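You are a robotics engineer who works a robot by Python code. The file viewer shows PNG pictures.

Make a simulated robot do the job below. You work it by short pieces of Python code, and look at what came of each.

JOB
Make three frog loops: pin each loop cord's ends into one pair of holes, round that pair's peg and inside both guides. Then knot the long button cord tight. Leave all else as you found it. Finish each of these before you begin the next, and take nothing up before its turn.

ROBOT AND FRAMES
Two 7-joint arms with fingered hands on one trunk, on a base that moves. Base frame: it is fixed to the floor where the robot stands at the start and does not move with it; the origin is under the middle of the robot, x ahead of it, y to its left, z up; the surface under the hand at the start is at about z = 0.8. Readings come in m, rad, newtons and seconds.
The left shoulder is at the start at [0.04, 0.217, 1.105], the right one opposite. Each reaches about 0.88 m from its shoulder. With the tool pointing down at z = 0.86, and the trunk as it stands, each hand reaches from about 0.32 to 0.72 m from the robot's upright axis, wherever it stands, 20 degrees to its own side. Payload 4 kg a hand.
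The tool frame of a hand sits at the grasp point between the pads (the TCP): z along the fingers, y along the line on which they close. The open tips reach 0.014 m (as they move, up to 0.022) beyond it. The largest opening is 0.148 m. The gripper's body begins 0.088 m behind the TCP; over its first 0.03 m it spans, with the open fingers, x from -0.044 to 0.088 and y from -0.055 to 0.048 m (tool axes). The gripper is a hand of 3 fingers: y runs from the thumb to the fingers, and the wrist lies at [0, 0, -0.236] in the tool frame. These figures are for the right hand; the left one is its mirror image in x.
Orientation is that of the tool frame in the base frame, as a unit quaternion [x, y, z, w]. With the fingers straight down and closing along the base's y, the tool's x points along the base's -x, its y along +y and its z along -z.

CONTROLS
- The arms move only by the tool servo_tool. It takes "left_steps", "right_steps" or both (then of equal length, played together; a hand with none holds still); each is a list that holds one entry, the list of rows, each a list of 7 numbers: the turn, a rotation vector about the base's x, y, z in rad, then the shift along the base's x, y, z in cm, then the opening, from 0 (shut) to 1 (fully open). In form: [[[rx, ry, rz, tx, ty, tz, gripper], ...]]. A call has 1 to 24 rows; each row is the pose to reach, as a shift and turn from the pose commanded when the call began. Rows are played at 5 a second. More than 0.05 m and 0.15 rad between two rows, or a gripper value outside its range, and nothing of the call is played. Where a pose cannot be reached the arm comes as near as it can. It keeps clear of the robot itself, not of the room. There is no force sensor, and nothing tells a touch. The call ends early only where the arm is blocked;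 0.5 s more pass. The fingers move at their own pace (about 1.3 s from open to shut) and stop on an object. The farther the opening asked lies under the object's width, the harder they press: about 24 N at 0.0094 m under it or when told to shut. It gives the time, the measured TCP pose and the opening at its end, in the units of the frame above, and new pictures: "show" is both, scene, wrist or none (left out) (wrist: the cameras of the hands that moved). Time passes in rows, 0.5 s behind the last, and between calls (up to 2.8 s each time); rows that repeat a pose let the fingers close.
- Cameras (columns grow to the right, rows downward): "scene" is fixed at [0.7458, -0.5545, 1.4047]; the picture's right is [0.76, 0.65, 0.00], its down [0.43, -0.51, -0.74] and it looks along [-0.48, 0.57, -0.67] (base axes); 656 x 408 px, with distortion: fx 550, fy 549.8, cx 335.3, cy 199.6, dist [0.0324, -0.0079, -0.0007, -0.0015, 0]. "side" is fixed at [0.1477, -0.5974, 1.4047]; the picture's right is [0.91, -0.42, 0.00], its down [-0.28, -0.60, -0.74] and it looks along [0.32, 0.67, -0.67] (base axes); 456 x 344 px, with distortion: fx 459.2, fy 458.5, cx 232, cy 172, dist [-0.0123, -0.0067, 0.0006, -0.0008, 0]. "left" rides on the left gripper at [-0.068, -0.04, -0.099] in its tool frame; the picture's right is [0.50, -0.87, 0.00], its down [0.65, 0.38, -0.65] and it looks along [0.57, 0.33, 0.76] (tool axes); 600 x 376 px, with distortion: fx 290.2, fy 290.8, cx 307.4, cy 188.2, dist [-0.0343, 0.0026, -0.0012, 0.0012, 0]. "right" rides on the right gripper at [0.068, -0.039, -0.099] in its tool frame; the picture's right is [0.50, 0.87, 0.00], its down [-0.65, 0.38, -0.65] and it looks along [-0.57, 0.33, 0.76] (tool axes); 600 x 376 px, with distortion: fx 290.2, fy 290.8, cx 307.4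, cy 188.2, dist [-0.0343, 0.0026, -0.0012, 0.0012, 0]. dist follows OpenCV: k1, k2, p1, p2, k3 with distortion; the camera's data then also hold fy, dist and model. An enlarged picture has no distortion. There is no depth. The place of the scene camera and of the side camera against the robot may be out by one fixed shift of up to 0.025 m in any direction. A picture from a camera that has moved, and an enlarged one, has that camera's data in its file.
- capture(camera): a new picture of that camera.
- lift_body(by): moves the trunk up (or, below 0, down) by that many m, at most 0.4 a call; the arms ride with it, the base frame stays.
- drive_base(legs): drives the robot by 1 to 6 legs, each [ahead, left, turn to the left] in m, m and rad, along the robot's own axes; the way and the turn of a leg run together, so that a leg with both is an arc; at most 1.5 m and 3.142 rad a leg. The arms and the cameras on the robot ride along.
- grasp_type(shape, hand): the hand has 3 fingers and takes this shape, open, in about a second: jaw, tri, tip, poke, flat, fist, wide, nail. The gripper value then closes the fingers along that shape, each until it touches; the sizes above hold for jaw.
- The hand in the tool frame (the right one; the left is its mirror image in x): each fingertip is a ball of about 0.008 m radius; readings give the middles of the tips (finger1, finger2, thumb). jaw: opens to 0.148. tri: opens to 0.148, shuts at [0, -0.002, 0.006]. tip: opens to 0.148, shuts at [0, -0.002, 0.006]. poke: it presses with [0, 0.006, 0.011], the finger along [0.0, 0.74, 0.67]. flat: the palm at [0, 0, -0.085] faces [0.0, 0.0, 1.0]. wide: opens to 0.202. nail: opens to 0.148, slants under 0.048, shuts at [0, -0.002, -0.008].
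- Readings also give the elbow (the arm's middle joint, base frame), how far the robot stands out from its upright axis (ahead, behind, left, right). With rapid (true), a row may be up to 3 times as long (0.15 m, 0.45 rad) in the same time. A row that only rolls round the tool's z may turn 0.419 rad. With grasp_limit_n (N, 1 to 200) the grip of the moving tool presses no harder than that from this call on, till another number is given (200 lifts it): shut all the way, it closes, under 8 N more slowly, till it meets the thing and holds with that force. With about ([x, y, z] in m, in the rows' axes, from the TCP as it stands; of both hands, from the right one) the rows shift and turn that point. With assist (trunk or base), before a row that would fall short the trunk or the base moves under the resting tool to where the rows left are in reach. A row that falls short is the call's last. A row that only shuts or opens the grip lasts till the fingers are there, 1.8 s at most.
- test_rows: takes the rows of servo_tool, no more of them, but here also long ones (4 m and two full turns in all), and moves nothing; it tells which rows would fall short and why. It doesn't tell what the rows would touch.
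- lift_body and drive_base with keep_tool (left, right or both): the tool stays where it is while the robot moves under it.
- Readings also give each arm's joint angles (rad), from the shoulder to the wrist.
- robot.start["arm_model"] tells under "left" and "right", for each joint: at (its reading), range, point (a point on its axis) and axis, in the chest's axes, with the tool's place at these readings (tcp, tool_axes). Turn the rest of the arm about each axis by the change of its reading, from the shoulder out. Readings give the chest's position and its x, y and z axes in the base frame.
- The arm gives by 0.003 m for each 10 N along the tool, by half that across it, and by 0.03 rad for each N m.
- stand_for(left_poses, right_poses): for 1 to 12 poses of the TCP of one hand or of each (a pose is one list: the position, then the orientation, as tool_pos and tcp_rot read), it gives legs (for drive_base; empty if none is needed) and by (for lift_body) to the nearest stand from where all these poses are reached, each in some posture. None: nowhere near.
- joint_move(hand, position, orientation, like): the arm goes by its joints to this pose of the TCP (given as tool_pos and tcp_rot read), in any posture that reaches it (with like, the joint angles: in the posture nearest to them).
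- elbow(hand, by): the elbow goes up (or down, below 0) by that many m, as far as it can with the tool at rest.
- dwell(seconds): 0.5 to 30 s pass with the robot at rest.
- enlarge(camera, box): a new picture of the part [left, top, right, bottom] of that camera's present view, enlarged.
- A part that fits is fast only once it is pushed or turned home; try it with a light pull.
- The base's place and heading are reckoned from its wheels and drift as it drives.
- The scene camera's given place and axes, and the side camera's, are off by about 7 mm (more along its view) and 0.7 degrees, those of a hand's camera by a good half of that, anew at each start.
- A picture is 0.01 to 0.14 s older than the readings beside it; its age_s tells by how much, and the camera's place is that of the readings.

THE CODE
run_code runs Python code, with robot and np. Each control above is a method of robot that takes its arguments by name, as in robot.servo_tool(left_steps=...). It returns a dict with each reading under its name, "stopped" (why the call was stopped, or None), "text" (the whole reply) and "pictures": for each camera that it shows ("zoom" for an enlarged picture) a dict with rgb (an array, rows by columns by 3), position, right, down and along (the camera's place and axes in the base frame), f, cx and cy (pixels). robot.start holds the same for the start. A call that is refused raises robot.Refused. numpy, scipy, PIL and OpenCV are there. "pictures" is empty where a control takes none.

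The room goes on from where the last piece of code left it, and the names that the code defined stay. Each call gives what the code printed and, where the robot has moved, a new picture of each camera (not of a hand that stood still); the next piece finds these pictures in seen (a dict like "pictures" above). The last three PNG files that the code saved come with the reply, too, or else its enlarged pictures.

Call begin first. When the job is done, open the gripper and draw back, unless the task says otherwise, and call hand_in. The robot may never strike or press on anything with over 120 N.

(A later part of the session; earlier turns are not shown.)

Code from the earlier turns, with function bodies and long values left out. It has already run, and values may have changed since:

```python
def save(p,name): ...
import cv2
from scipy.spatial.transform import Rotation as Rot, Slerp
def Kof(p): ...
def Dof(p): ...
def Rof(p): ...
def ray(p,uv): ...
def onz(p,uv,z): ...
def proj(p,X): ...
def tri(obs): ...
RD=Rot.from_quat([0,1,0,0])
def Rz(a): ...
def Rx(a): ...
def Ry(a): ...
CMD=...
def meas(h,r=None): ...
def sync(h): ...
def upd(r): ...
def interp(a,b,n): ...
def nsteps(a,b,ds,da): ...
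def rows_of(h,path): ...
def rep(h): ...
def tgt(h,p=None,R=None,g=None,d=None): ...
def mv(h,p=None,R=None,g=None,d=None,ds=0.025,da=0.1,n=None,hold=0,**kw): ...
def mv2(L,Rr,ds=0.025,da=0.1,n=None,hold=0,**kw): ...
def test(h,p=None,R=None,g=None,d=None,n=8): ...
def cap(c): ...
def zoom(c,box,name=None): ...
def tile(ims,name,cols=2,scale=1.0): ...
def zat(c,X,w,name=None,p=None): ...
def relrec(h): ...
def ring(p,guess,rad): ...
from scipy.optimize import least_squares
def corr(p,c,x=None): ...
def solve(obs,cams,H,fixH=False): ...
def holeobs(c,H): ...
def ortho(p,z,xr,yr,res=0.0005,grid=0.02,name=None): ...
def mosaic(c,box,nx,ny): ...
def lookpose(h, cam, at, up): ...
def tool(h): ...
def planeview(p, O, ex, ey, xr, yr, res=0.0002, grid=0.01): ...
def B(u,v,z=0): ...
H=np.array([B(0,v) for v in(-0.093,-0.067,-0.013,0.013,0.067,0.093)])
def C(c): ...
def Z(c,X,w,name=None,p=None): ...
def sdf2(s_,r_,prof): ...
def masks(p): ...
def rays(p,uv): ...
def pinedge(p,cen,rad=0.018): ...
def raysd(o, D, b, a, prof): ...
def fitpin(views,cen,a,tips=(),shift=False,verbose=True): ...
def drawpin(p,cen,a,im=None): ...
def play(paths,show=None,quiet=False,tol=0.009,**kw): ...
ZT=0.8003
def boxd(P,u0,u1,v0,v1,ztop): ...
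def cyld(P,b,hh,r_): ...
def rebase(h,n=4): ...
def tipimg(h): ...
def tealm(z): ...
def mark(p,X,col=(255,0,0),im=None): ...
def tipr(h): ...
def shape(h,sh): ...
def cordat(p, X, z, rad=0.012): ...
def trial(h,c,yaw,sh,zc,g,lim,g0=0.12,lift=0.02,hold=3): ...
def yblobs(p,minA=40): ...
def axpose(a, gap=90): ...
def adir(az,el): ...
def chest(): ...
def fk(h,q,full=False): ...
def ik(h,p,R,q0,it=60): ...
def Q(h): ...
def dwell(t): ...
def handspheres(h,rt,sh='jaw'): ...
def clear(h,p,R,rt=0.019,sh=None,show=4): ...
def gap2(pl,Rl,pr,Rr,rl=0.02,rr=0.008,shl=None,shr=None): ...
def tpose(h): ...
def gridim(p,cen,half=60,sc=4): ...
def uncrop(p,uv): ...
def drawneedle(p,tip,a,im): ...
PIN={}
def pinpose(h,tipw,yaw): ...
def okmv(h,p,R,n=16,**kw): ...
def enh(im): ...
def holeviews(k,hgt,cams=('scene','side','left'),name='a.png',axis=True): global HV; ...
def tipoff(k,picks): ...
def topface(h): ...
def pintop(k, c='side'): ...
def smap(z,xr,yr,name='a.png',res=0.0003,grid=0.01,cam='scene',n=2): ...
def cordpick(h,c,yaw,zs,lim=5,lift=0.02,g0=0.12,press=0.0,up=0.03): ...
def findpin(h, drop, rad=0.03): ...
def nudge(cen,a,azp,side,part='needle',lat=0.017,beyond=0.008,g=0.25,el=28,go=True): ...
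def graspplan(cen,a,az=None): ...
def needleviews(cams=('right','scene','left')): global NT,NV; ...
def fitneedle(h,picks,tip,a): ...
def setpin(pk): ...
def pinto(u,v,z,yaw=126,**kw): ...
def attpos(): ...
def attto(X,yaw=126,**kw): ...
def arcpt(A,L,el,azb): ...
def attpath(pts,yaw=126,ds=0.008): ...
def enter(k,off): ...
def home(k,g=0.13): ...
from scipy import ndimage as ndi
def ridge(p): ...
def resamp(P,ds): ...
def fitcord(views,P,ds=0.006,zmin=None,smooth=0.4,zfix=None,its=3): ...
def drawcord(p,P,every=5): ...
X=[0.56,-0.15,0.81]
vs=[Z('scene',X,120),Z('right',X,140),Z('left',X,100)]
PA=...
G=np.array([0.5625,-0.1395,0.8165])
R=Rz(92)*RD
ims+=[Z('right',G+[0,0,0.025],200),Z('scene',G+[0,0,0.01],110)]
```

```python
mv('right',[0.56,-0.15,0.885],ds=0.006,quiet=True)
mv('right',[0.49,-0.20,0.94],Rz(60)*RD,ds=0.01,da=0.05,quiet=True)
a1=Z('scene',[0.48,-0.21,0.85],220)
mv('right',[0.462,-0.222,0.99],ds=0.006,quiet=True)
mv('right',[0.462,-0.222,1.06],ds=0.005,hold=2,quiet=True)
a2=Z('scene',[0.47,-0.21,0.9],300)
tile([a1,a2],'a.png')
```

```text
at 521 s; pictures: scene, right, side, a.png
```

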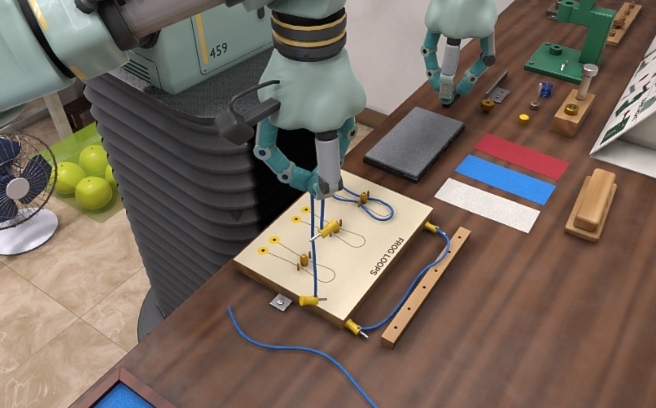

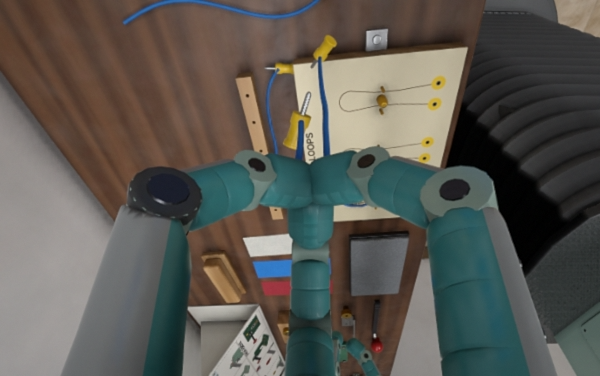

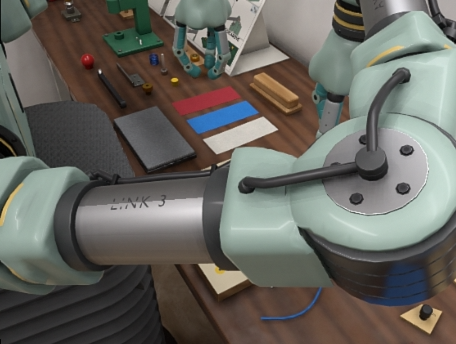

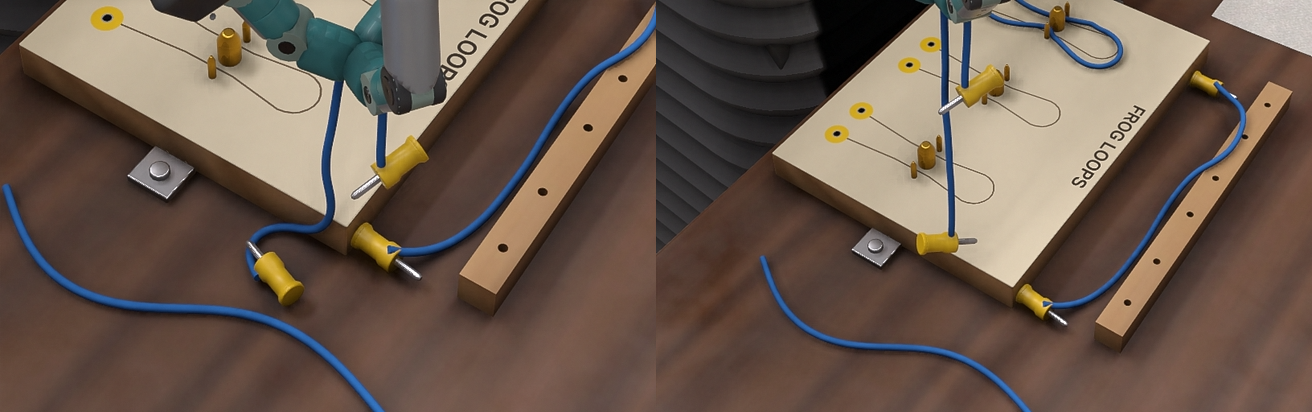

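```python
mv('right',[0.47,-0.10,1.125],ds=0.008,hold=4,quiet=True); dwell(2)
cen,a,vs=findpin('right',0.205,0.04)
cenU,aU,vu=findpin('right',0.06,0.03)
tile([drawpin(v,cen,a) for v in vs]+[drawpin(v,cenU,aU) for v in vu],'a.png')
```

```text
pin centre [ 0.4546 -0.1045  0.9292] axis(up) [-0.531  -0.7978  0.2855] az -124 el 16.6 mad 0.3 [97, 125]
pin centre [ 0.4764 -0.0891  1.0586] axis(up) [0.3357 0.8882 0.3137] az 69 el 18.3 mad 0.25 [117, 97]
at 530 s; pictures: scene, right, side, a.png
```

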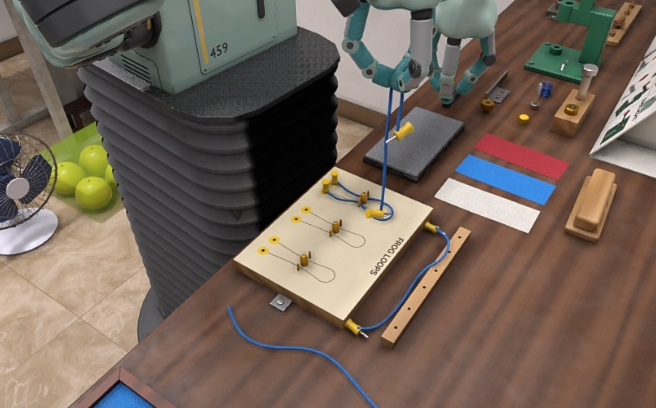

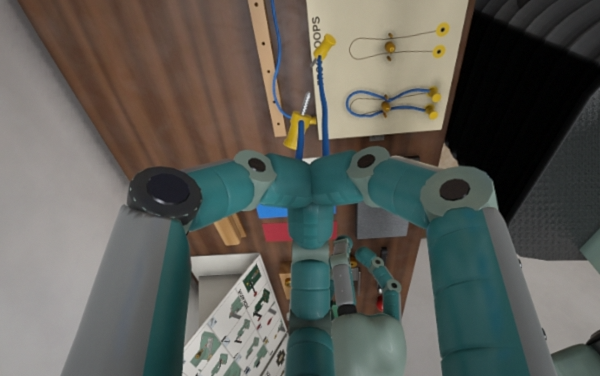

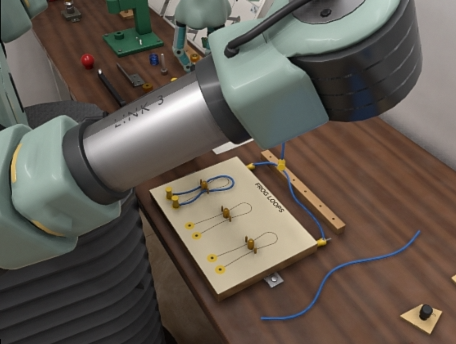

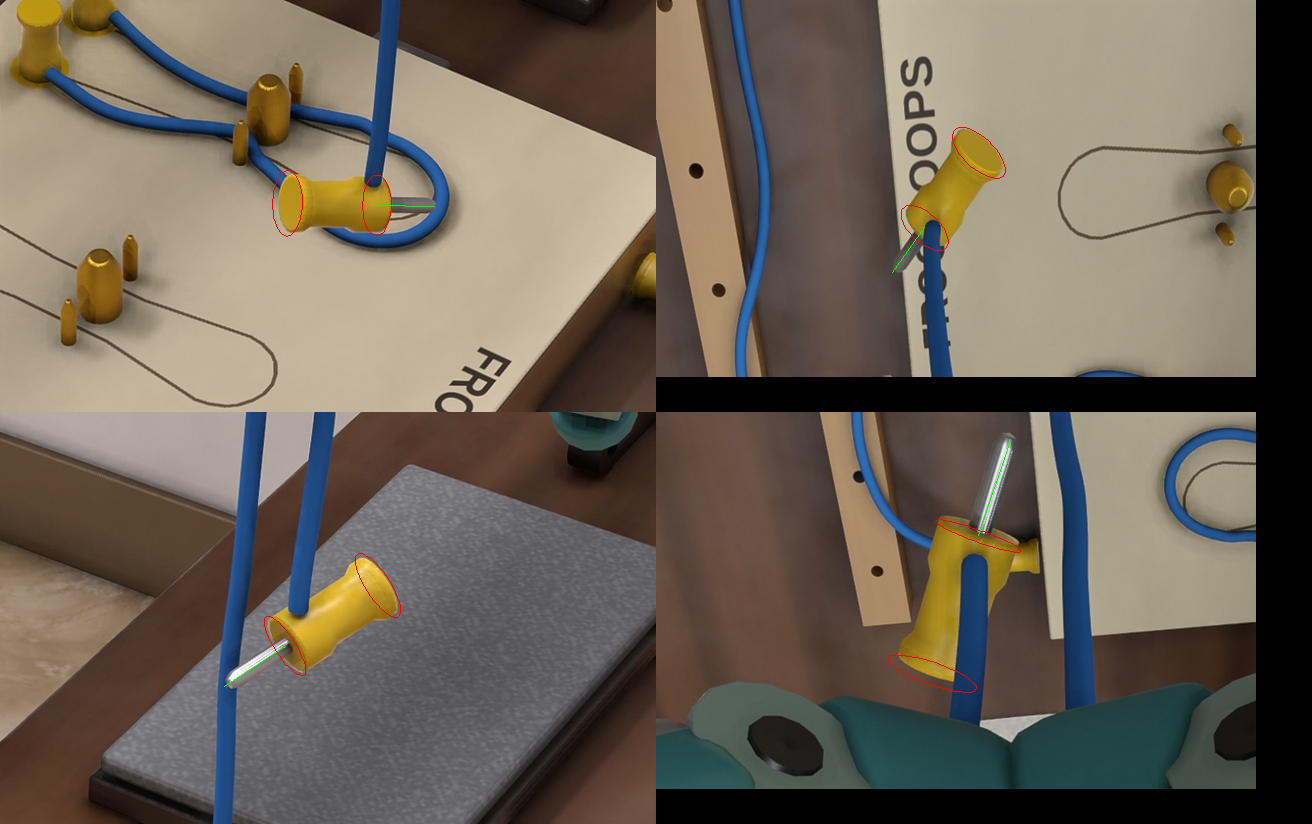

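```python
def arcnudge(cen,a,az0,az1,finger='th',part='needle',azp=85,g=0.45,el=26,rad=None,go=True):
    att=cen-a*0.0075; R=axpose(adir(azp,el),-30); r_=0.008+0.074*g+0.0015
    f=np.array([r_*0.866,r_*0.5,0.0055]) if finger=='f2' else np.array([0,-r_,0.0055])
    rad=rad or(0.019 if part=='needle' else 0.022); base=att+[0,0,-0.003 if part=='needle' else 0.003]
    n=int(abs(az1-az0)/8)+1; P=[base+adir(z_,0)*rad-R.apply(f) for z_ in np.linspace(az0,az1,n+1)]
    start=base+adir(az0,0)*0.036-R.apply(f); ok=True
    for p_ in(start,P[0],P[n//2],P[-1]):
        g_,c_=gap2(p_,R,*meas('right'),r_),clear('left',p_,R,r_,show=1); ok&=g_[0]>5 and c_[0][1]>4; print(g_,c_)
    if not(go and ok): return
    okmv('left',start+adir(azp,20)*0.04,R,g=g,ds=0.02,quiet=True); okmv('left',start,R,ds=0.012,quiet=True); okmv('left',P[0],R,ds=0.005,quiet=True)
    play({'left':[[p_,R,g] for p_ in P[1:]]+[[P[-1],R,g]]*2},quiet=True)
    mv('left',d=adir(az1,0)*0.006,n=2,hold=3,quiet=True)
    return True
arcnudge(cen,a,112,-42)
cen,a,vs=findpin('right',0.20,0.04)
tile([drawpin(v,cen,a) for v in vs],'a.png')
```

```text
(163.9, 'thm', 'f2d') [('board', 30.6, 'f1m')]
(153.4, 'palm', 'f2j') [('board', 30.6, 'f1m')]
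(146.1, 'palm', 'f2j') [('board', 30.6, 'f1m')]
(134.0, 'palm', 'f2j') [('board', 30.6, 'f1m')]
pin centre [ 0.4606 -0.0872  0.9288] axis(up) [0.1845 0.8898 0.4173] az 78 el 24.7 mad 0.29 [100, 98]
at 546 s; pictures: scene, left, side, a.png
```

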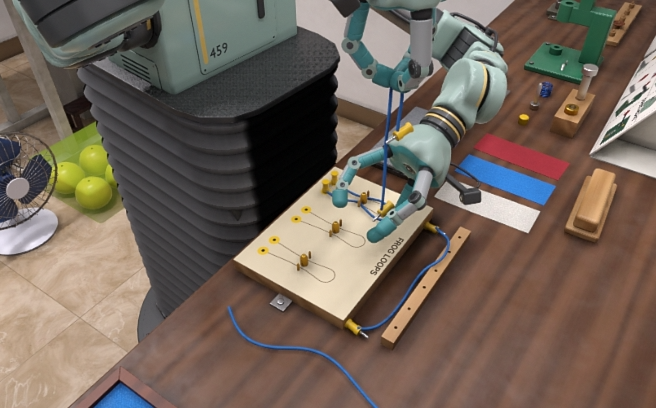

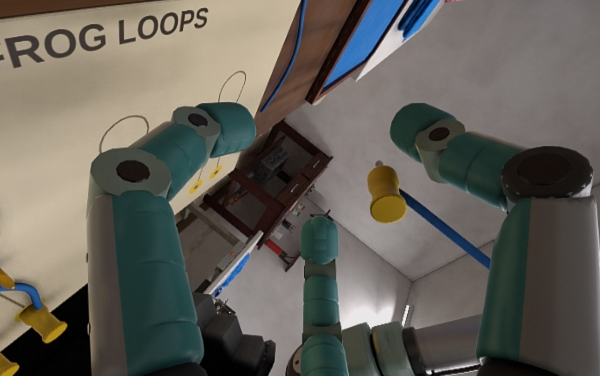

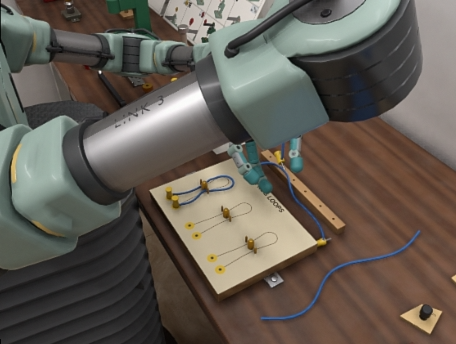

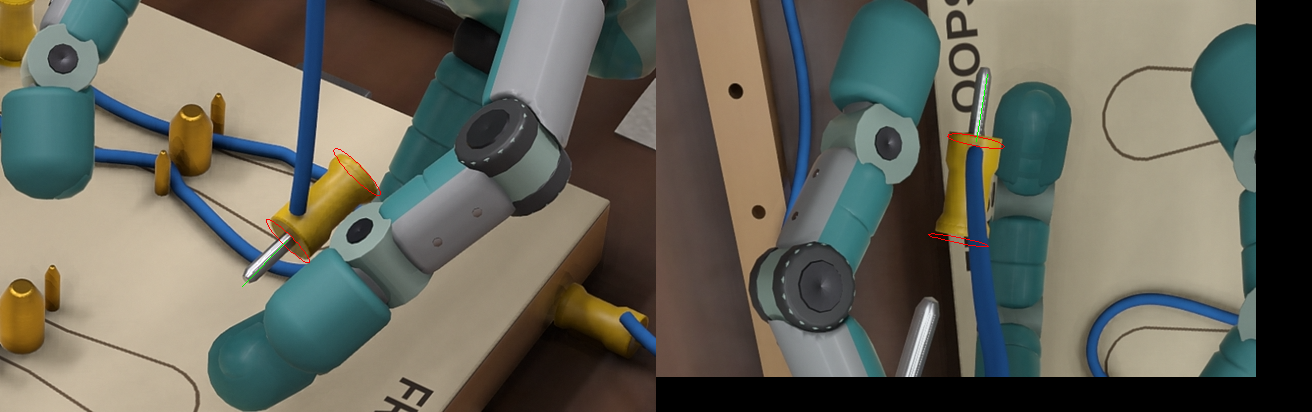

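```python
def grasp_pin(cen,a):
    vs=[Z('scene',cen,109),Z('right',cen,140),Z('left',cen,140)]; cen,a=fitpin(vs,cen,a)
    Pg,Rg,ag=graspplan(cen,a); print(gap2(Pg,Rg,*meas('right'),0.026),clear('left',Pg,Rg,0.026,show=2))
    okmv('left',Pg,Rg,ds=0.005,da=0.03,quiet=True); mv('left',g=0.2,hold=3,quiet=True)
    vs=[Z('scene',cen,109),Z('right',cen,140),Z('left',cen,160)]
    cen2,a2=fitpin(vs,cen,a); t,R=tpose('left'); e=R.inv().apply(cen2-t); print('pin in tool',e*1000,R.inv().apply(-a2))
    d=(e-[-0.001,0.0008,0.0085])*0.8
    if np.linalg.norm(d)>0.007: print('too far off'); tile(vs,'a.png'); return
    mv('left',d=R.apply(d),n=2,g=0.15,hold=2,quiet=True)
    mv('left',g=0.0,hold=4,grasp_limit_n=10); print(tipr('left')); needleviews()
grasp_pin(cen,a)
```

```text
pin centre [ 0.4601 -0.0859  0.9279] axis(up) [0.1416 0.9442 0.2974] az 81 el 17.3 mad 0.34 [102, 97, 105]
(139.1, 'palm', 'f2j') [('board', 58.0, 'f1m'), ('rack', 74.8, 'f1m')]
pin centre [ 0.4604 -0.0865  0.928 ] axis(up) [0.133  0.948  0.2891] az 82 el 16.8 mad 0.24 [145, 118, 103]
pin in tool [-0.0448 -0.3212  9.9694] [ 0.0143 -0.0211  0.9997]
left pos [ 0.4624 -0.0785  0.9323] err mm [0.8 0.  0.7] rot err deg [ 0.1 -0.3 -0.3] w 0.0021 t 554.5
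(array([ 8.9, 10. ,  8.6]), array([6. , 5.2, 4.5]), 0.0021)
at 554 s; pictures: scene, left, side, a.png
```

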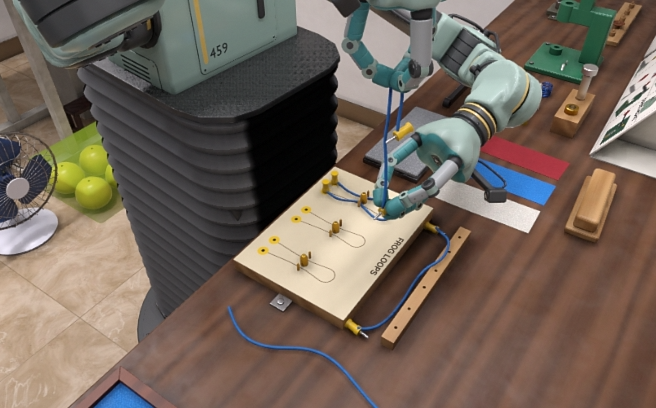

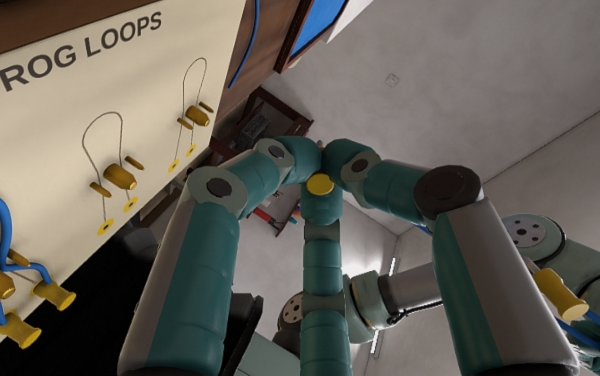

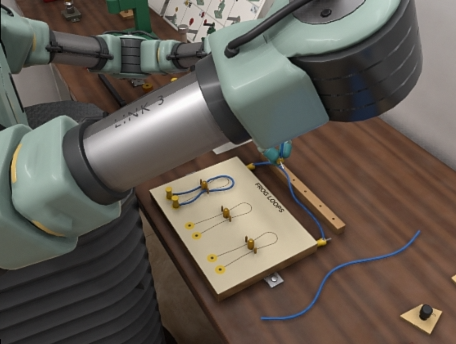

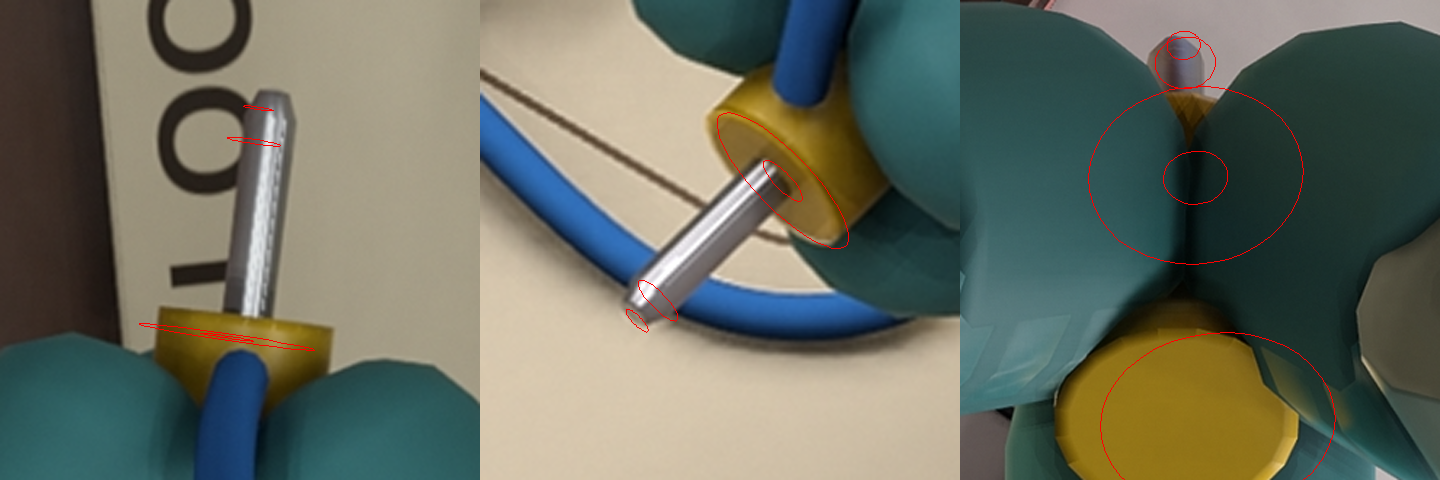

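```python
setpin([((274,92),(247,318)),((157,311),(296,177)),((217,47),(217,420))])
def attof(t,R): return t+R.apply(PIN['left'][0]-PIN['left'][1]*0.0175+0.007*np.array([0.866,-0.5,0]))
def duo(way,go=True,ds=0.012,rl=0.011):
    cl,cr=CMD['left'],CMD['right']; PL=[];PR=[]
    for (pl,Rl),(pr,Rr) in way:
        bl=[np.array(pl,float),Rl,cl[2]]; br=[np.array(pr,float),Rr,cr[2]]; n=max(nsteps(cl,bl,ds,0.07),nsteps(cr,br,ds,0.07))
        a_,b_=interp(cl,bl,n),interp(cr,br,n); PL+=a_;PR+=b_; cl,cr=bl,br
        print('gap',min(gap2(x[0],x[1],y[0],y[1],rl) for x,y in zip(a_,b_)),'cord',max(round(float(np.linalg.norm(attof(x[0],x[1])-y[0])),3) for x,y in zip(a_,b_)))
    k=max(1,len(PL)//20); idx=list(range(len(PL)-1,-1,-k))[::-1][-24:]
    t=robot.test_rows(left_steps=[rows_of('left',[PL[i] for i in idx])],right_steps=[rows_of('right',[PR[i] for i in idx])])['text']; print(t.split('\n')[0][:300])
    if go and t.startswith('every'): play({'left':PL,'right':PR})
Rr=Rz(60)*RD
w1=pinpose('left',[0.42,-0.08,0.89],156); wm=Slerp([0,1],Rot.concatenate([CMD['left'][1],w1[1]]))(0.5)
WAY=[((CMD['left'][0]+[-0.015,0,0],CMD['left'][1]),([0.525,-0.125,1.06],Rr)),(([0.42,-0.07,0.925],wm),([0.545,-0.125,1.0],Rr)),(pinpose('left',[0.385,-0.07,0.885],156),([0.54,-0.11,0.96],Rr)),(pinpose('left',H[3]+[0,0,0.04],156),([0.46,-0.09,0.925],Rr))]
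duo(WAY,go=False)
```

```text
tip in tool [ 0.325   0.6692 31.5783] axis [ 0.0277 -0.0384  0.9989] res [ 0.2 -0.6 -0.3  0.7 -0.9  0.5  0.8 -0.4  0.1 -0.2 -0.2  0.2  0.   0.3 -0.5  0.6 -0.5  0.1 -0.1]
gap (100.1, 'thm', 'f2j') cord 0.185
gap (96.2, 'thm', 'f2j') cord 0.153
gap (33.5, 'wrist2', 'wrist2') cord 0.164
gap (28.9, 'wrist2', 'wrist2') cord 0.163
every row is in reach
at 554 s; pictures: scene, side
```

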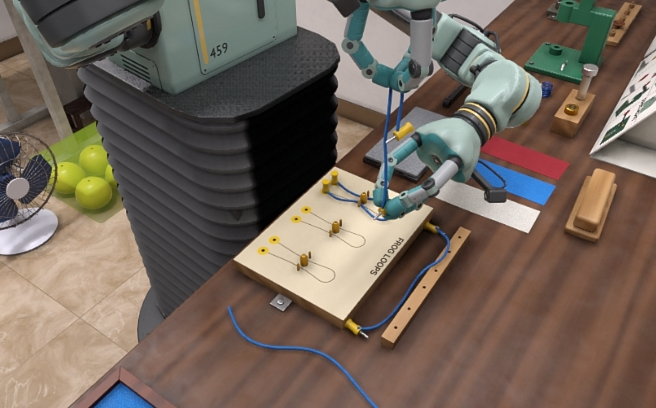

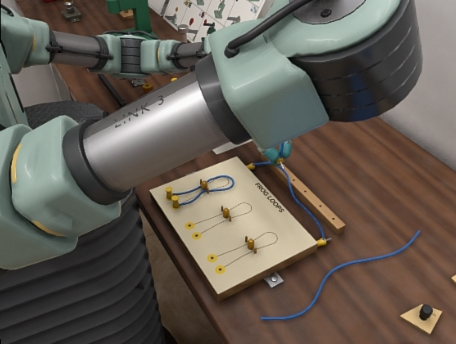

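```python
Rt=Ry(15)*Rz(60)*RD
WAY[2]=(WAY[2][0],([0.535,-0.11,0.96],Rt)); WAY[3]=(WAY[3][0],([0.458,-0.09,0.922],Rt))
duo(WAY)
pinto(0.0,0.013,0.013,156,ds=0.008,quiet=True)
pinto(0.0,0.013,0.005,156,ds=0.003,hold=2)
holeviews(3,0.005)
```

```text
gap (100.1, 'thm', 'f2j') cord 0.185
gap (96.2, 'thm', 'f2j') cord 0.153
gap (67.9, 'palm', 'f1m') cord 0.16
gap (67.5, 'palm', 'f1m') cord 0.159
every row is in reach
left pos [ 0.3039 -0.0708  0.8931] err mm [ 0.9 -1.3  0.6] rot err deg [-0.  -0.1 -0.5] w 0.0023 t 566.1
right pos [ 0.4584 -0.0905  0.9223] err mm [ 0.4 -0.5  0.3] rot err deg [-0.1 -0.4 -0.2] w 0.0 t 566.1
left pos [ 0.3023 -0.071   0.8592] err mm [-0.7 -1.5  1.7] rot err deg [-0.  -0.1 -0.5] w 0.0023 t 568.9
scene no ring [0. 0.] px/mm 20.3
side no ring [0. 0.] px/mm 20.5
left no ring [0. 0.] px/mm 20.0
at 569 s; pictures: scene, right, left, side, a.png
```

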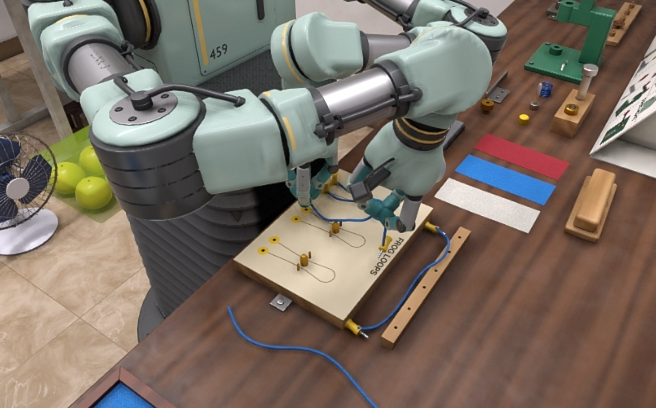

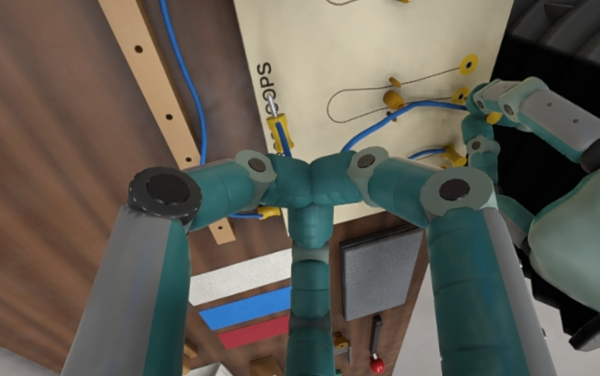

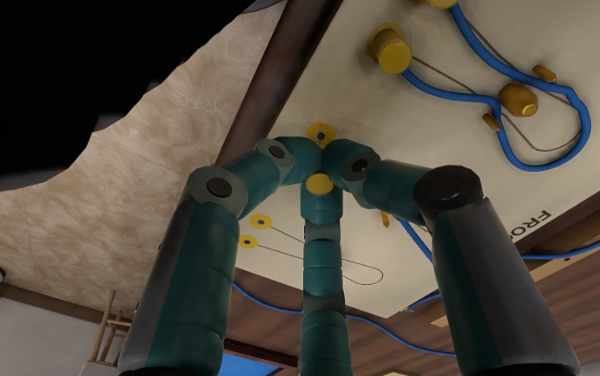

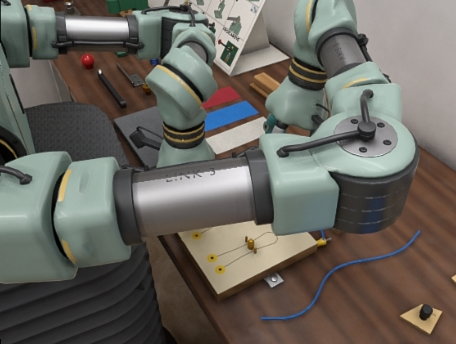

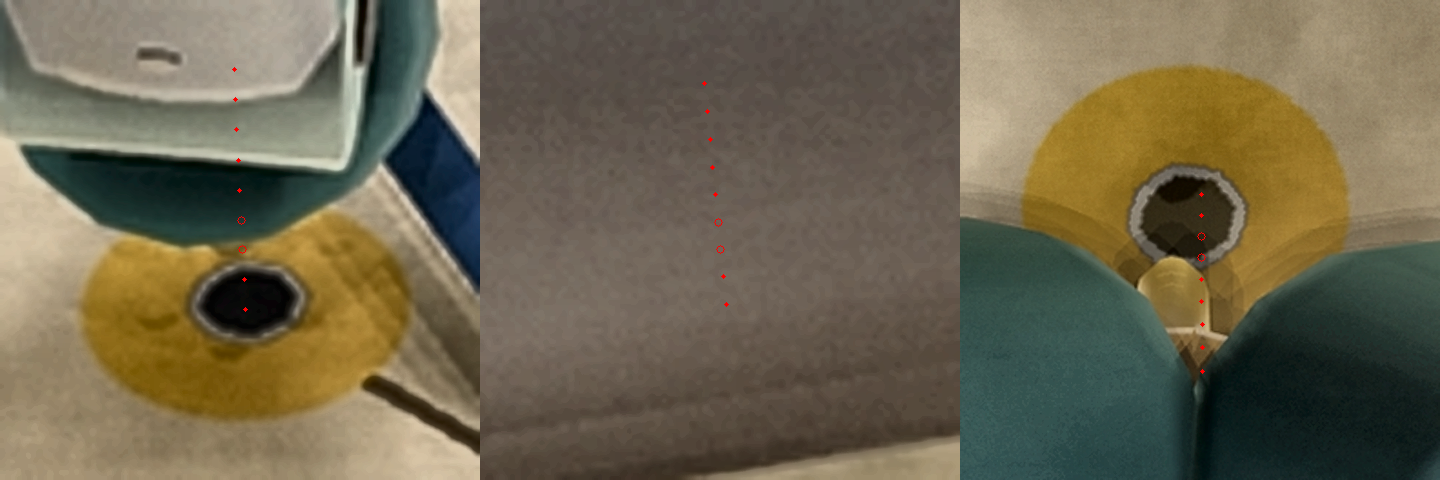

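```python
holeviews(3,0.005,cams=('scene','right','left'))
off=tipoff(3,[((248,301),(231,243)),(None,None),((228,216),(213,273))])
```

```text
scene no ring [0. 0.] px/mm 20.3
right no ring [0. 0.] px/mm 20.0
left no ring [0. 0.] px/mm 20.0
tip - hole mm [-0.19 -0.89  4.43] [0.05 0.05]
at 569 s; pictures: a.png
```

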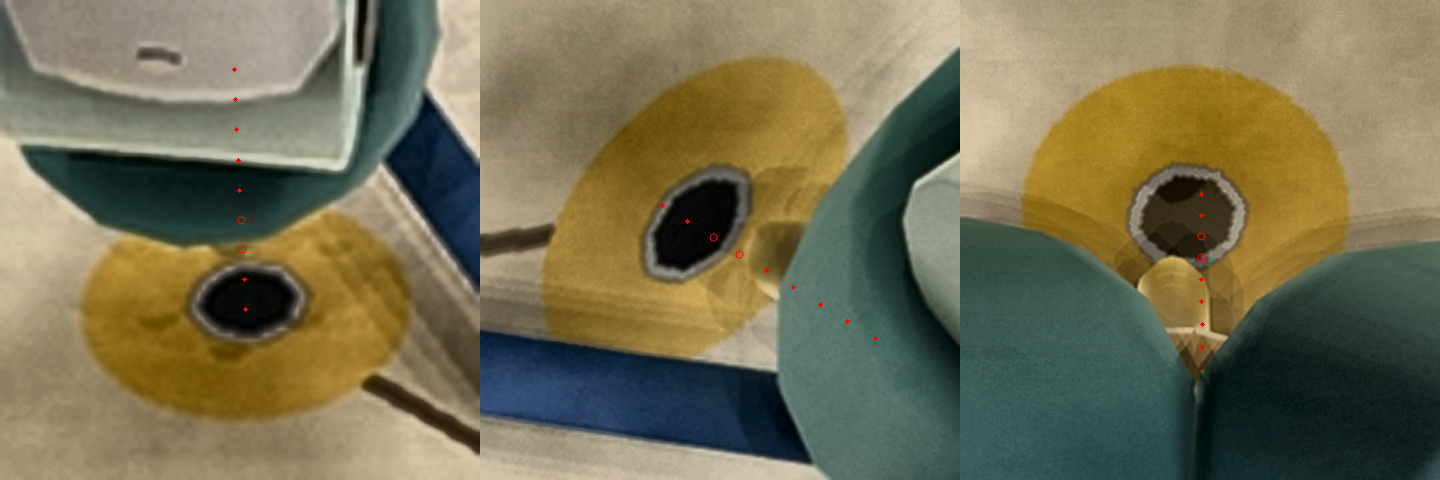

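```python
off=tipoff(3,[((248,301),(231,243)),((217,224),(279,245)),((228,216),(213,273))])
def enter(k,off,cams=('scene','side','left')):
    mv('left',d=[-off[0],-off[1],-(off[2]-0.0025)],n=2,hold=1,quiet=True)
    mv('left',d=[0,0,-0.0055],ds=0.0015,hold=1); holeviews(k,0.0,cams=cams)
enter(3,off,('scene','right','left'))
```

```text
tip - hole mm [-0.15 -0.83  4.4 ] [0.02 0.16 0.14]
left pos [ 0.3037 -0.0692  0.853 ] err mm [ 0.6 -0.5  2.9] rot err deg [-0.1 -0.  -0.5] w 0.0023 t 570.9
scene no ring [0. 0.] px/mm 20.3
right no ring [0. 0.] px/mm 20.0
left no ring [0. 0.] px/mm 20.1
at 571 s; pictures: scene, left, side, a.png
```

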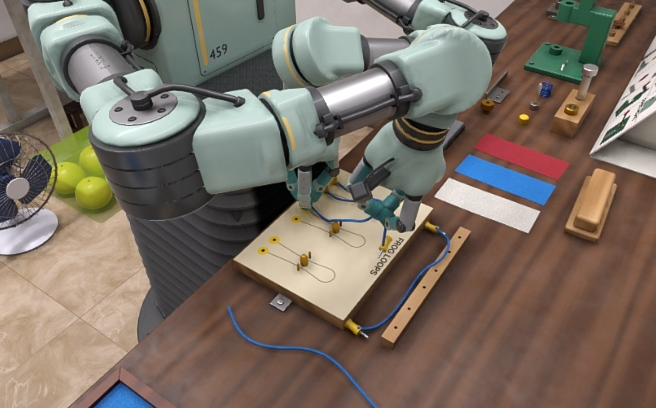

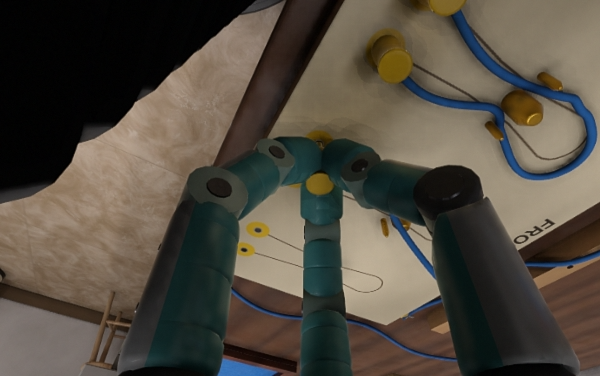

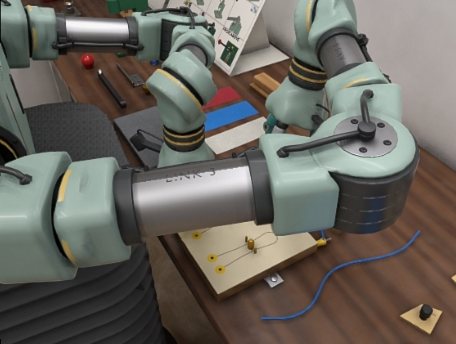

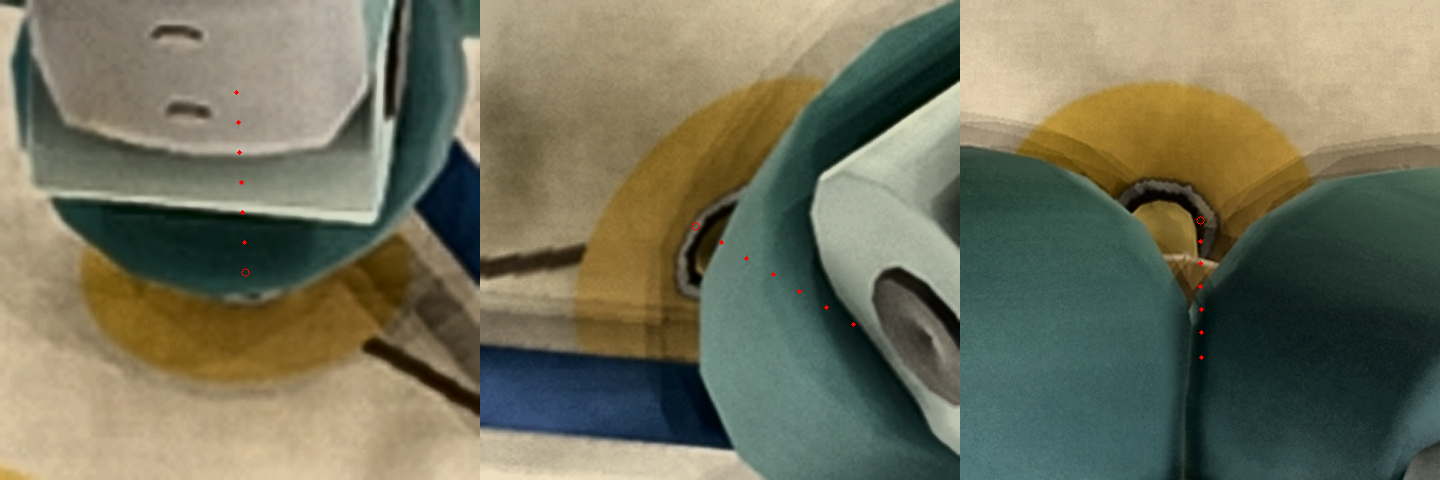

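```python
home(3)
mv('left',[0.325,-0.02,0.93],quiet=True); print(gap2(*meas('left'),*meas('right')))
okmv('left',[0.40,0.10,0.97],Rz(156)*RD,quiet=True)
print(pintop(3,'scene'))
mv('right',[0.425,-0.085,0.955],Rz(60)*RD,ds=0.005,da=0.03,quiet=True)
mv('right',[0.415,-0.085,0.968],ds=0.004,hold=4,quiet=True); dwell(1)
cen,a,vs=findpin('right',0.063,0.03)
tile([drawpin(v,cen,a) for v in vs],'a.png')
```

```text
sunk 6.2 err [-0.1  0.1  2.7] [9.2 9.1 8.6]
sunk 10.4 err [ 0.4 -0.2  3.5] [8.1 9.1 7.4]
sunk 12.9 err [-0.1 -0.9  4. ] [9.4 9.1 7.4]
sunk 13.2 err [-0.2 -0.8  5.2] [8.5 9.1 7.4]
sunk 13.4 err [-0.1 -0.8  6.5] [9.5 9.1 7.4]
(65.1, 'f2m', 'f1m')
21.4
pin centre [ 0.4185 -0.073   0.9011] axis(up) [-0.1677  0.8813  0.4418] az 101 el 26.2 mad 0.29 [106, 113]
at 588 s; pictures: scene, right, left, side, a.png
```

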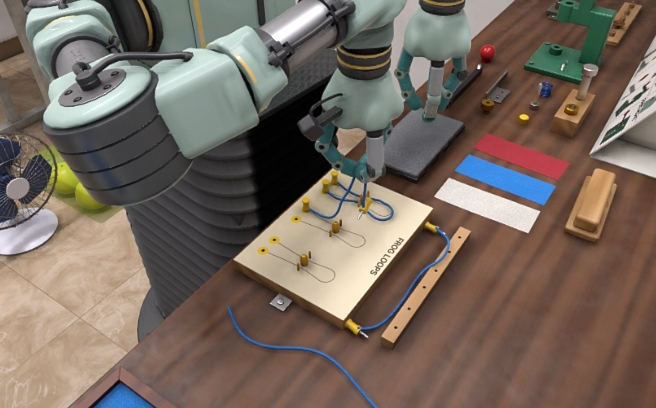

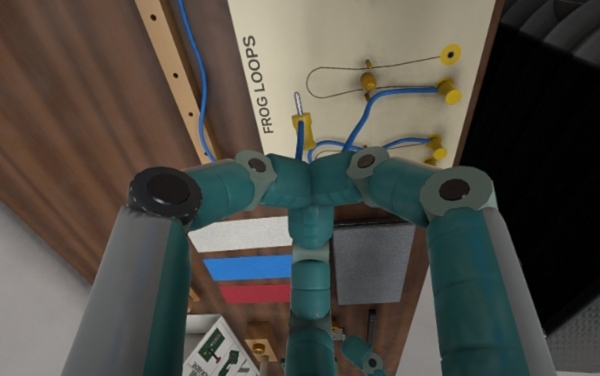

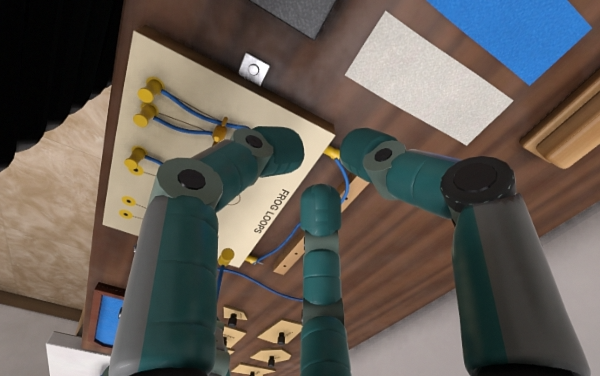

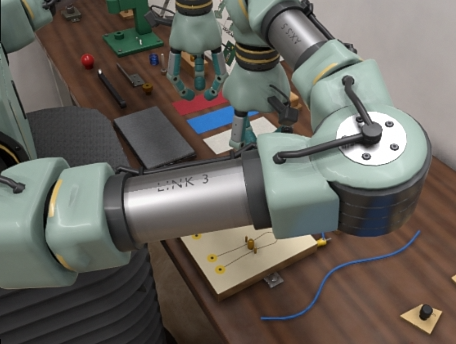

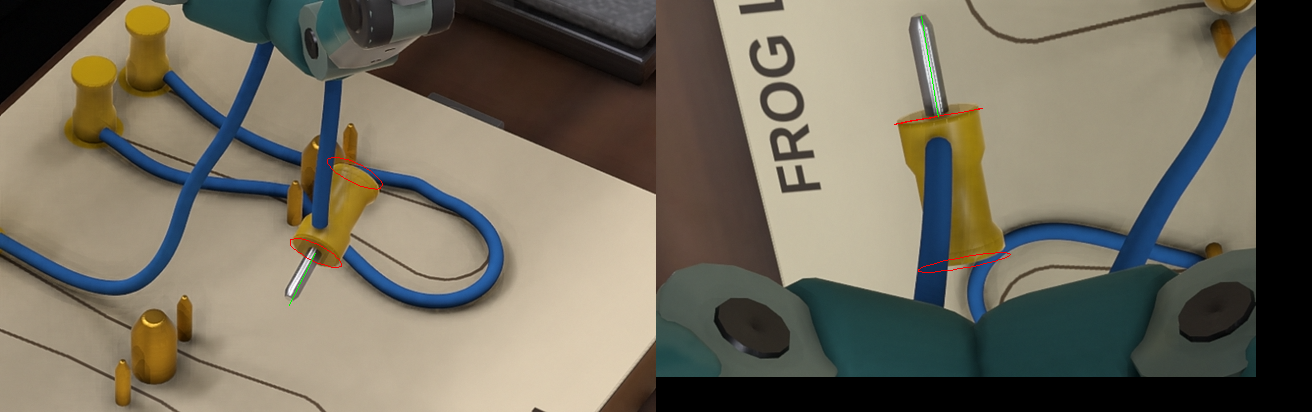

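```python
def approach(cen,a):
    Pg,Rg,ag=graspplan(cen,a)
    for p_ in(Pg+ag*0.04,Pg): print(gap2(p_,Rg,*meas('right'),0.028),clear('left',p_,Rg,0.028,show=2))
    okmv('left',Pg+ag*0.10+[0,0,0.015],Rg,g=0.25,quiet=True); okmv('left',Pg+ag*0.035,Rg,ds=0.012,hold=1,quiet=True)
approach(cen,a); grasp_pin(cen,a)
```

```text
(42.4, 'f2d', 'f2j') [('peg2', 39.4, 'f1m'), ('board', 40.7, 'f1m')]
(39.4, 'f2j', 'f2tip') [('board', 28.3, 'f1m'), ('peg2', 32.5, 'f1m')]
pin centre [ 0.4182 -0.0725  0.9006] axis(up) [-0.1795  0.9416  0.2849] az 101 el 16.6 mad 0.28 [104, 98, 94]
(39.1, 'f2j', 'f2tip') [('board', 30.4, 'f1m'), ('peg2', 33.4, 'f1m')]
pin centre [ 0.4174 -0.0711  0.899 ] axis(up) [-0.2307  0.932   0.2797] az 104 el 16.2 mad 0.44 [126, 148, 97]
pin in tool [-1.4918  1.7022  8.3239] [ 0.0013 -0.0578  0.9983]
left pos [ 0.4171 -0.0645  0.9034] err mm [ 1.  -1.1  0.4] rot err deg [-0.  -0.   0.1] w 0.0029 t 601.8
(array([7.9, 9.2, 7.6]), array([6.1, 6.3, 4.6]), 0.0029)
at 602 s; pictures: scene, left, side, a.png
```

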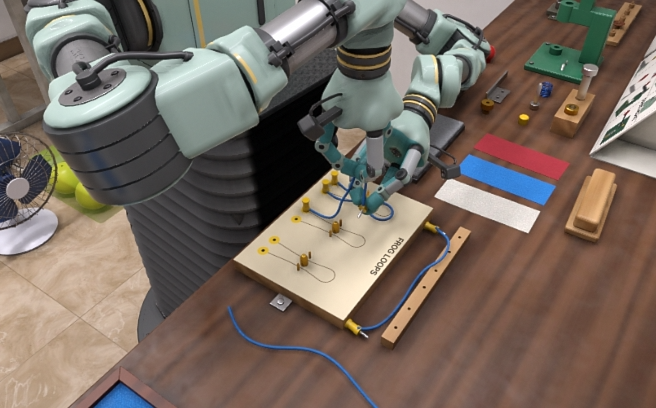

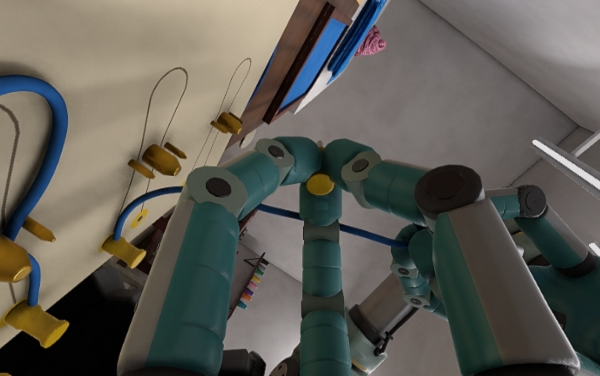

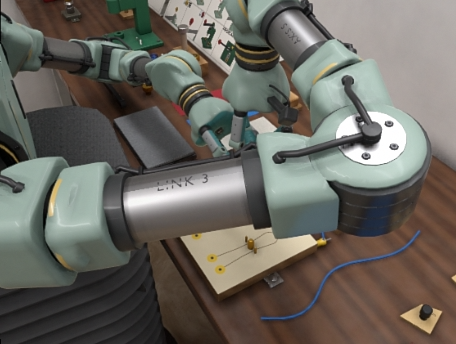

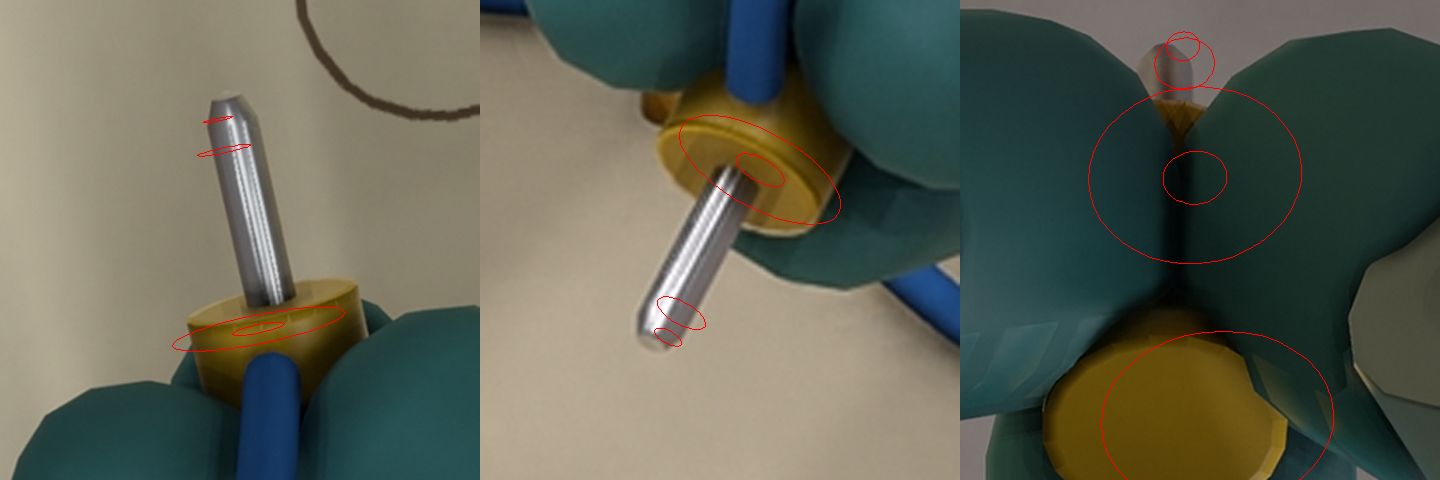

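```python
setpin([((226,97),(272,300)),((174,342),(258,178)),((204,57),(205,428))])
mv('right',g=0.15,hold=2,quiet=True)
mv('right',d=[0.0,-0.03,0.04],quiet=True)
mv('right',[0.45,-0.33,1.03],Rz(60)*RD,quiet=True)
A5=B(0.007,0.013,0.0035)
okmv('left',*pinpose('left',B(0.14,0.01,0.10),126),ds=0.012,da=0.08,quiet=True)
attto(arcpt(A5,0.235,55,-4),ds=0.012,quiet=True)
attto(arcpt(A5,0.247,55,-4),ds=0.004,hold=2)
tile([Z('scene',B(0.07,0.0,0.08),220),Z('left',B(0.065,0.0,0.03),200)],'a.png')
```

```text
tip in tool [ 0.1376  1.2704 31.9574] axis [ 0.0231 -0.0376  0.999 ] res [ 0.2 -0.8 -0.1  0.8 -0.9  0.1  0.8 -0.   0.2 -0.5 -0.2  0.4  0.  -0.3 -0.3  0.3 -0.2  0.   0.4]
left pos [ 0.4461 -0.0637  1.0417] err mm [-0.2 -1.   0.2] rot err deg [ 0.1 -0.  -0.3] w 0.0027 t 616.4
at 616 s; pictures: scene, right, left, side, a.png
```

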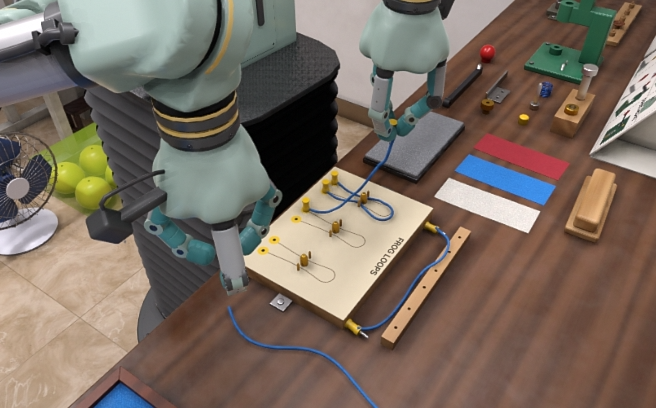

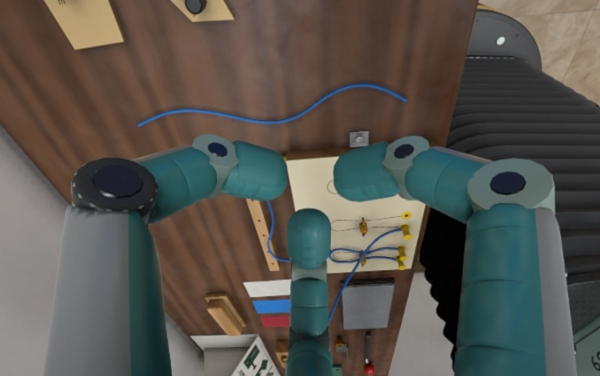

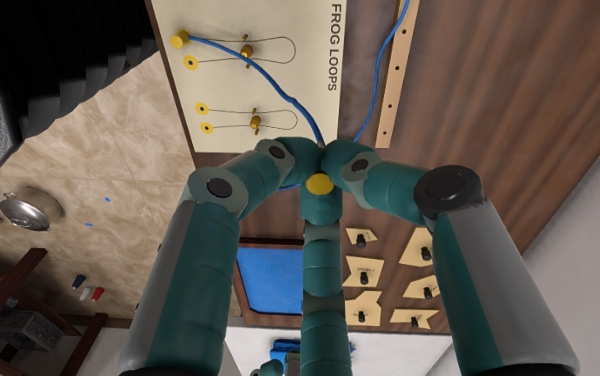

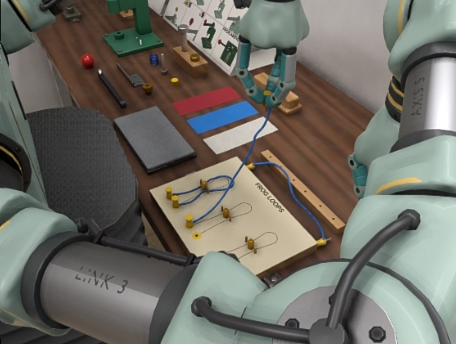

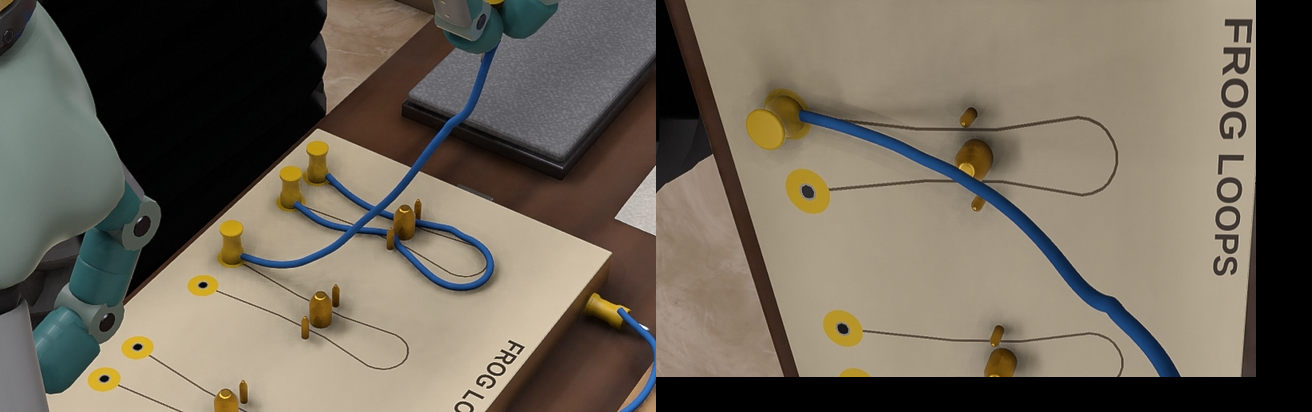

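```python
attto(arcpt(A5,0.255,55,-3.5),ds=0.003,hold=1,quiet=True)
for el in(47,39,31,25): attto(arcpt(A5,0.255,el,-3.5),ds=0.01,quiet=True)
ims=[Z('scene',B(0.065,0.0,0.02),109),Z('left',B(0.065,0.0,0.01),130)]
for el in(19,13,7): attto(arcpt(A5,0.254,el,-4.6),ds=0.008,quiet=True)
attto(arcpt(A5,0.247,7,-4.6),ds=0.004,hold=2)
ims+=[Z('scene',B(0.065,0.0,0.01),109),Z('side',B(0.065,0.0,0.01),80)]
tile(ims,'a.png')
```

```text
left pos [ 0.5518 -0.0631  0.8698] err mm [ 2.  -0.7  0.5] rot err deg [-0.1 -0.1 -0.3] w 0.003 t 627.0
at 627 s; pictures: scene, left, side, a.png
```

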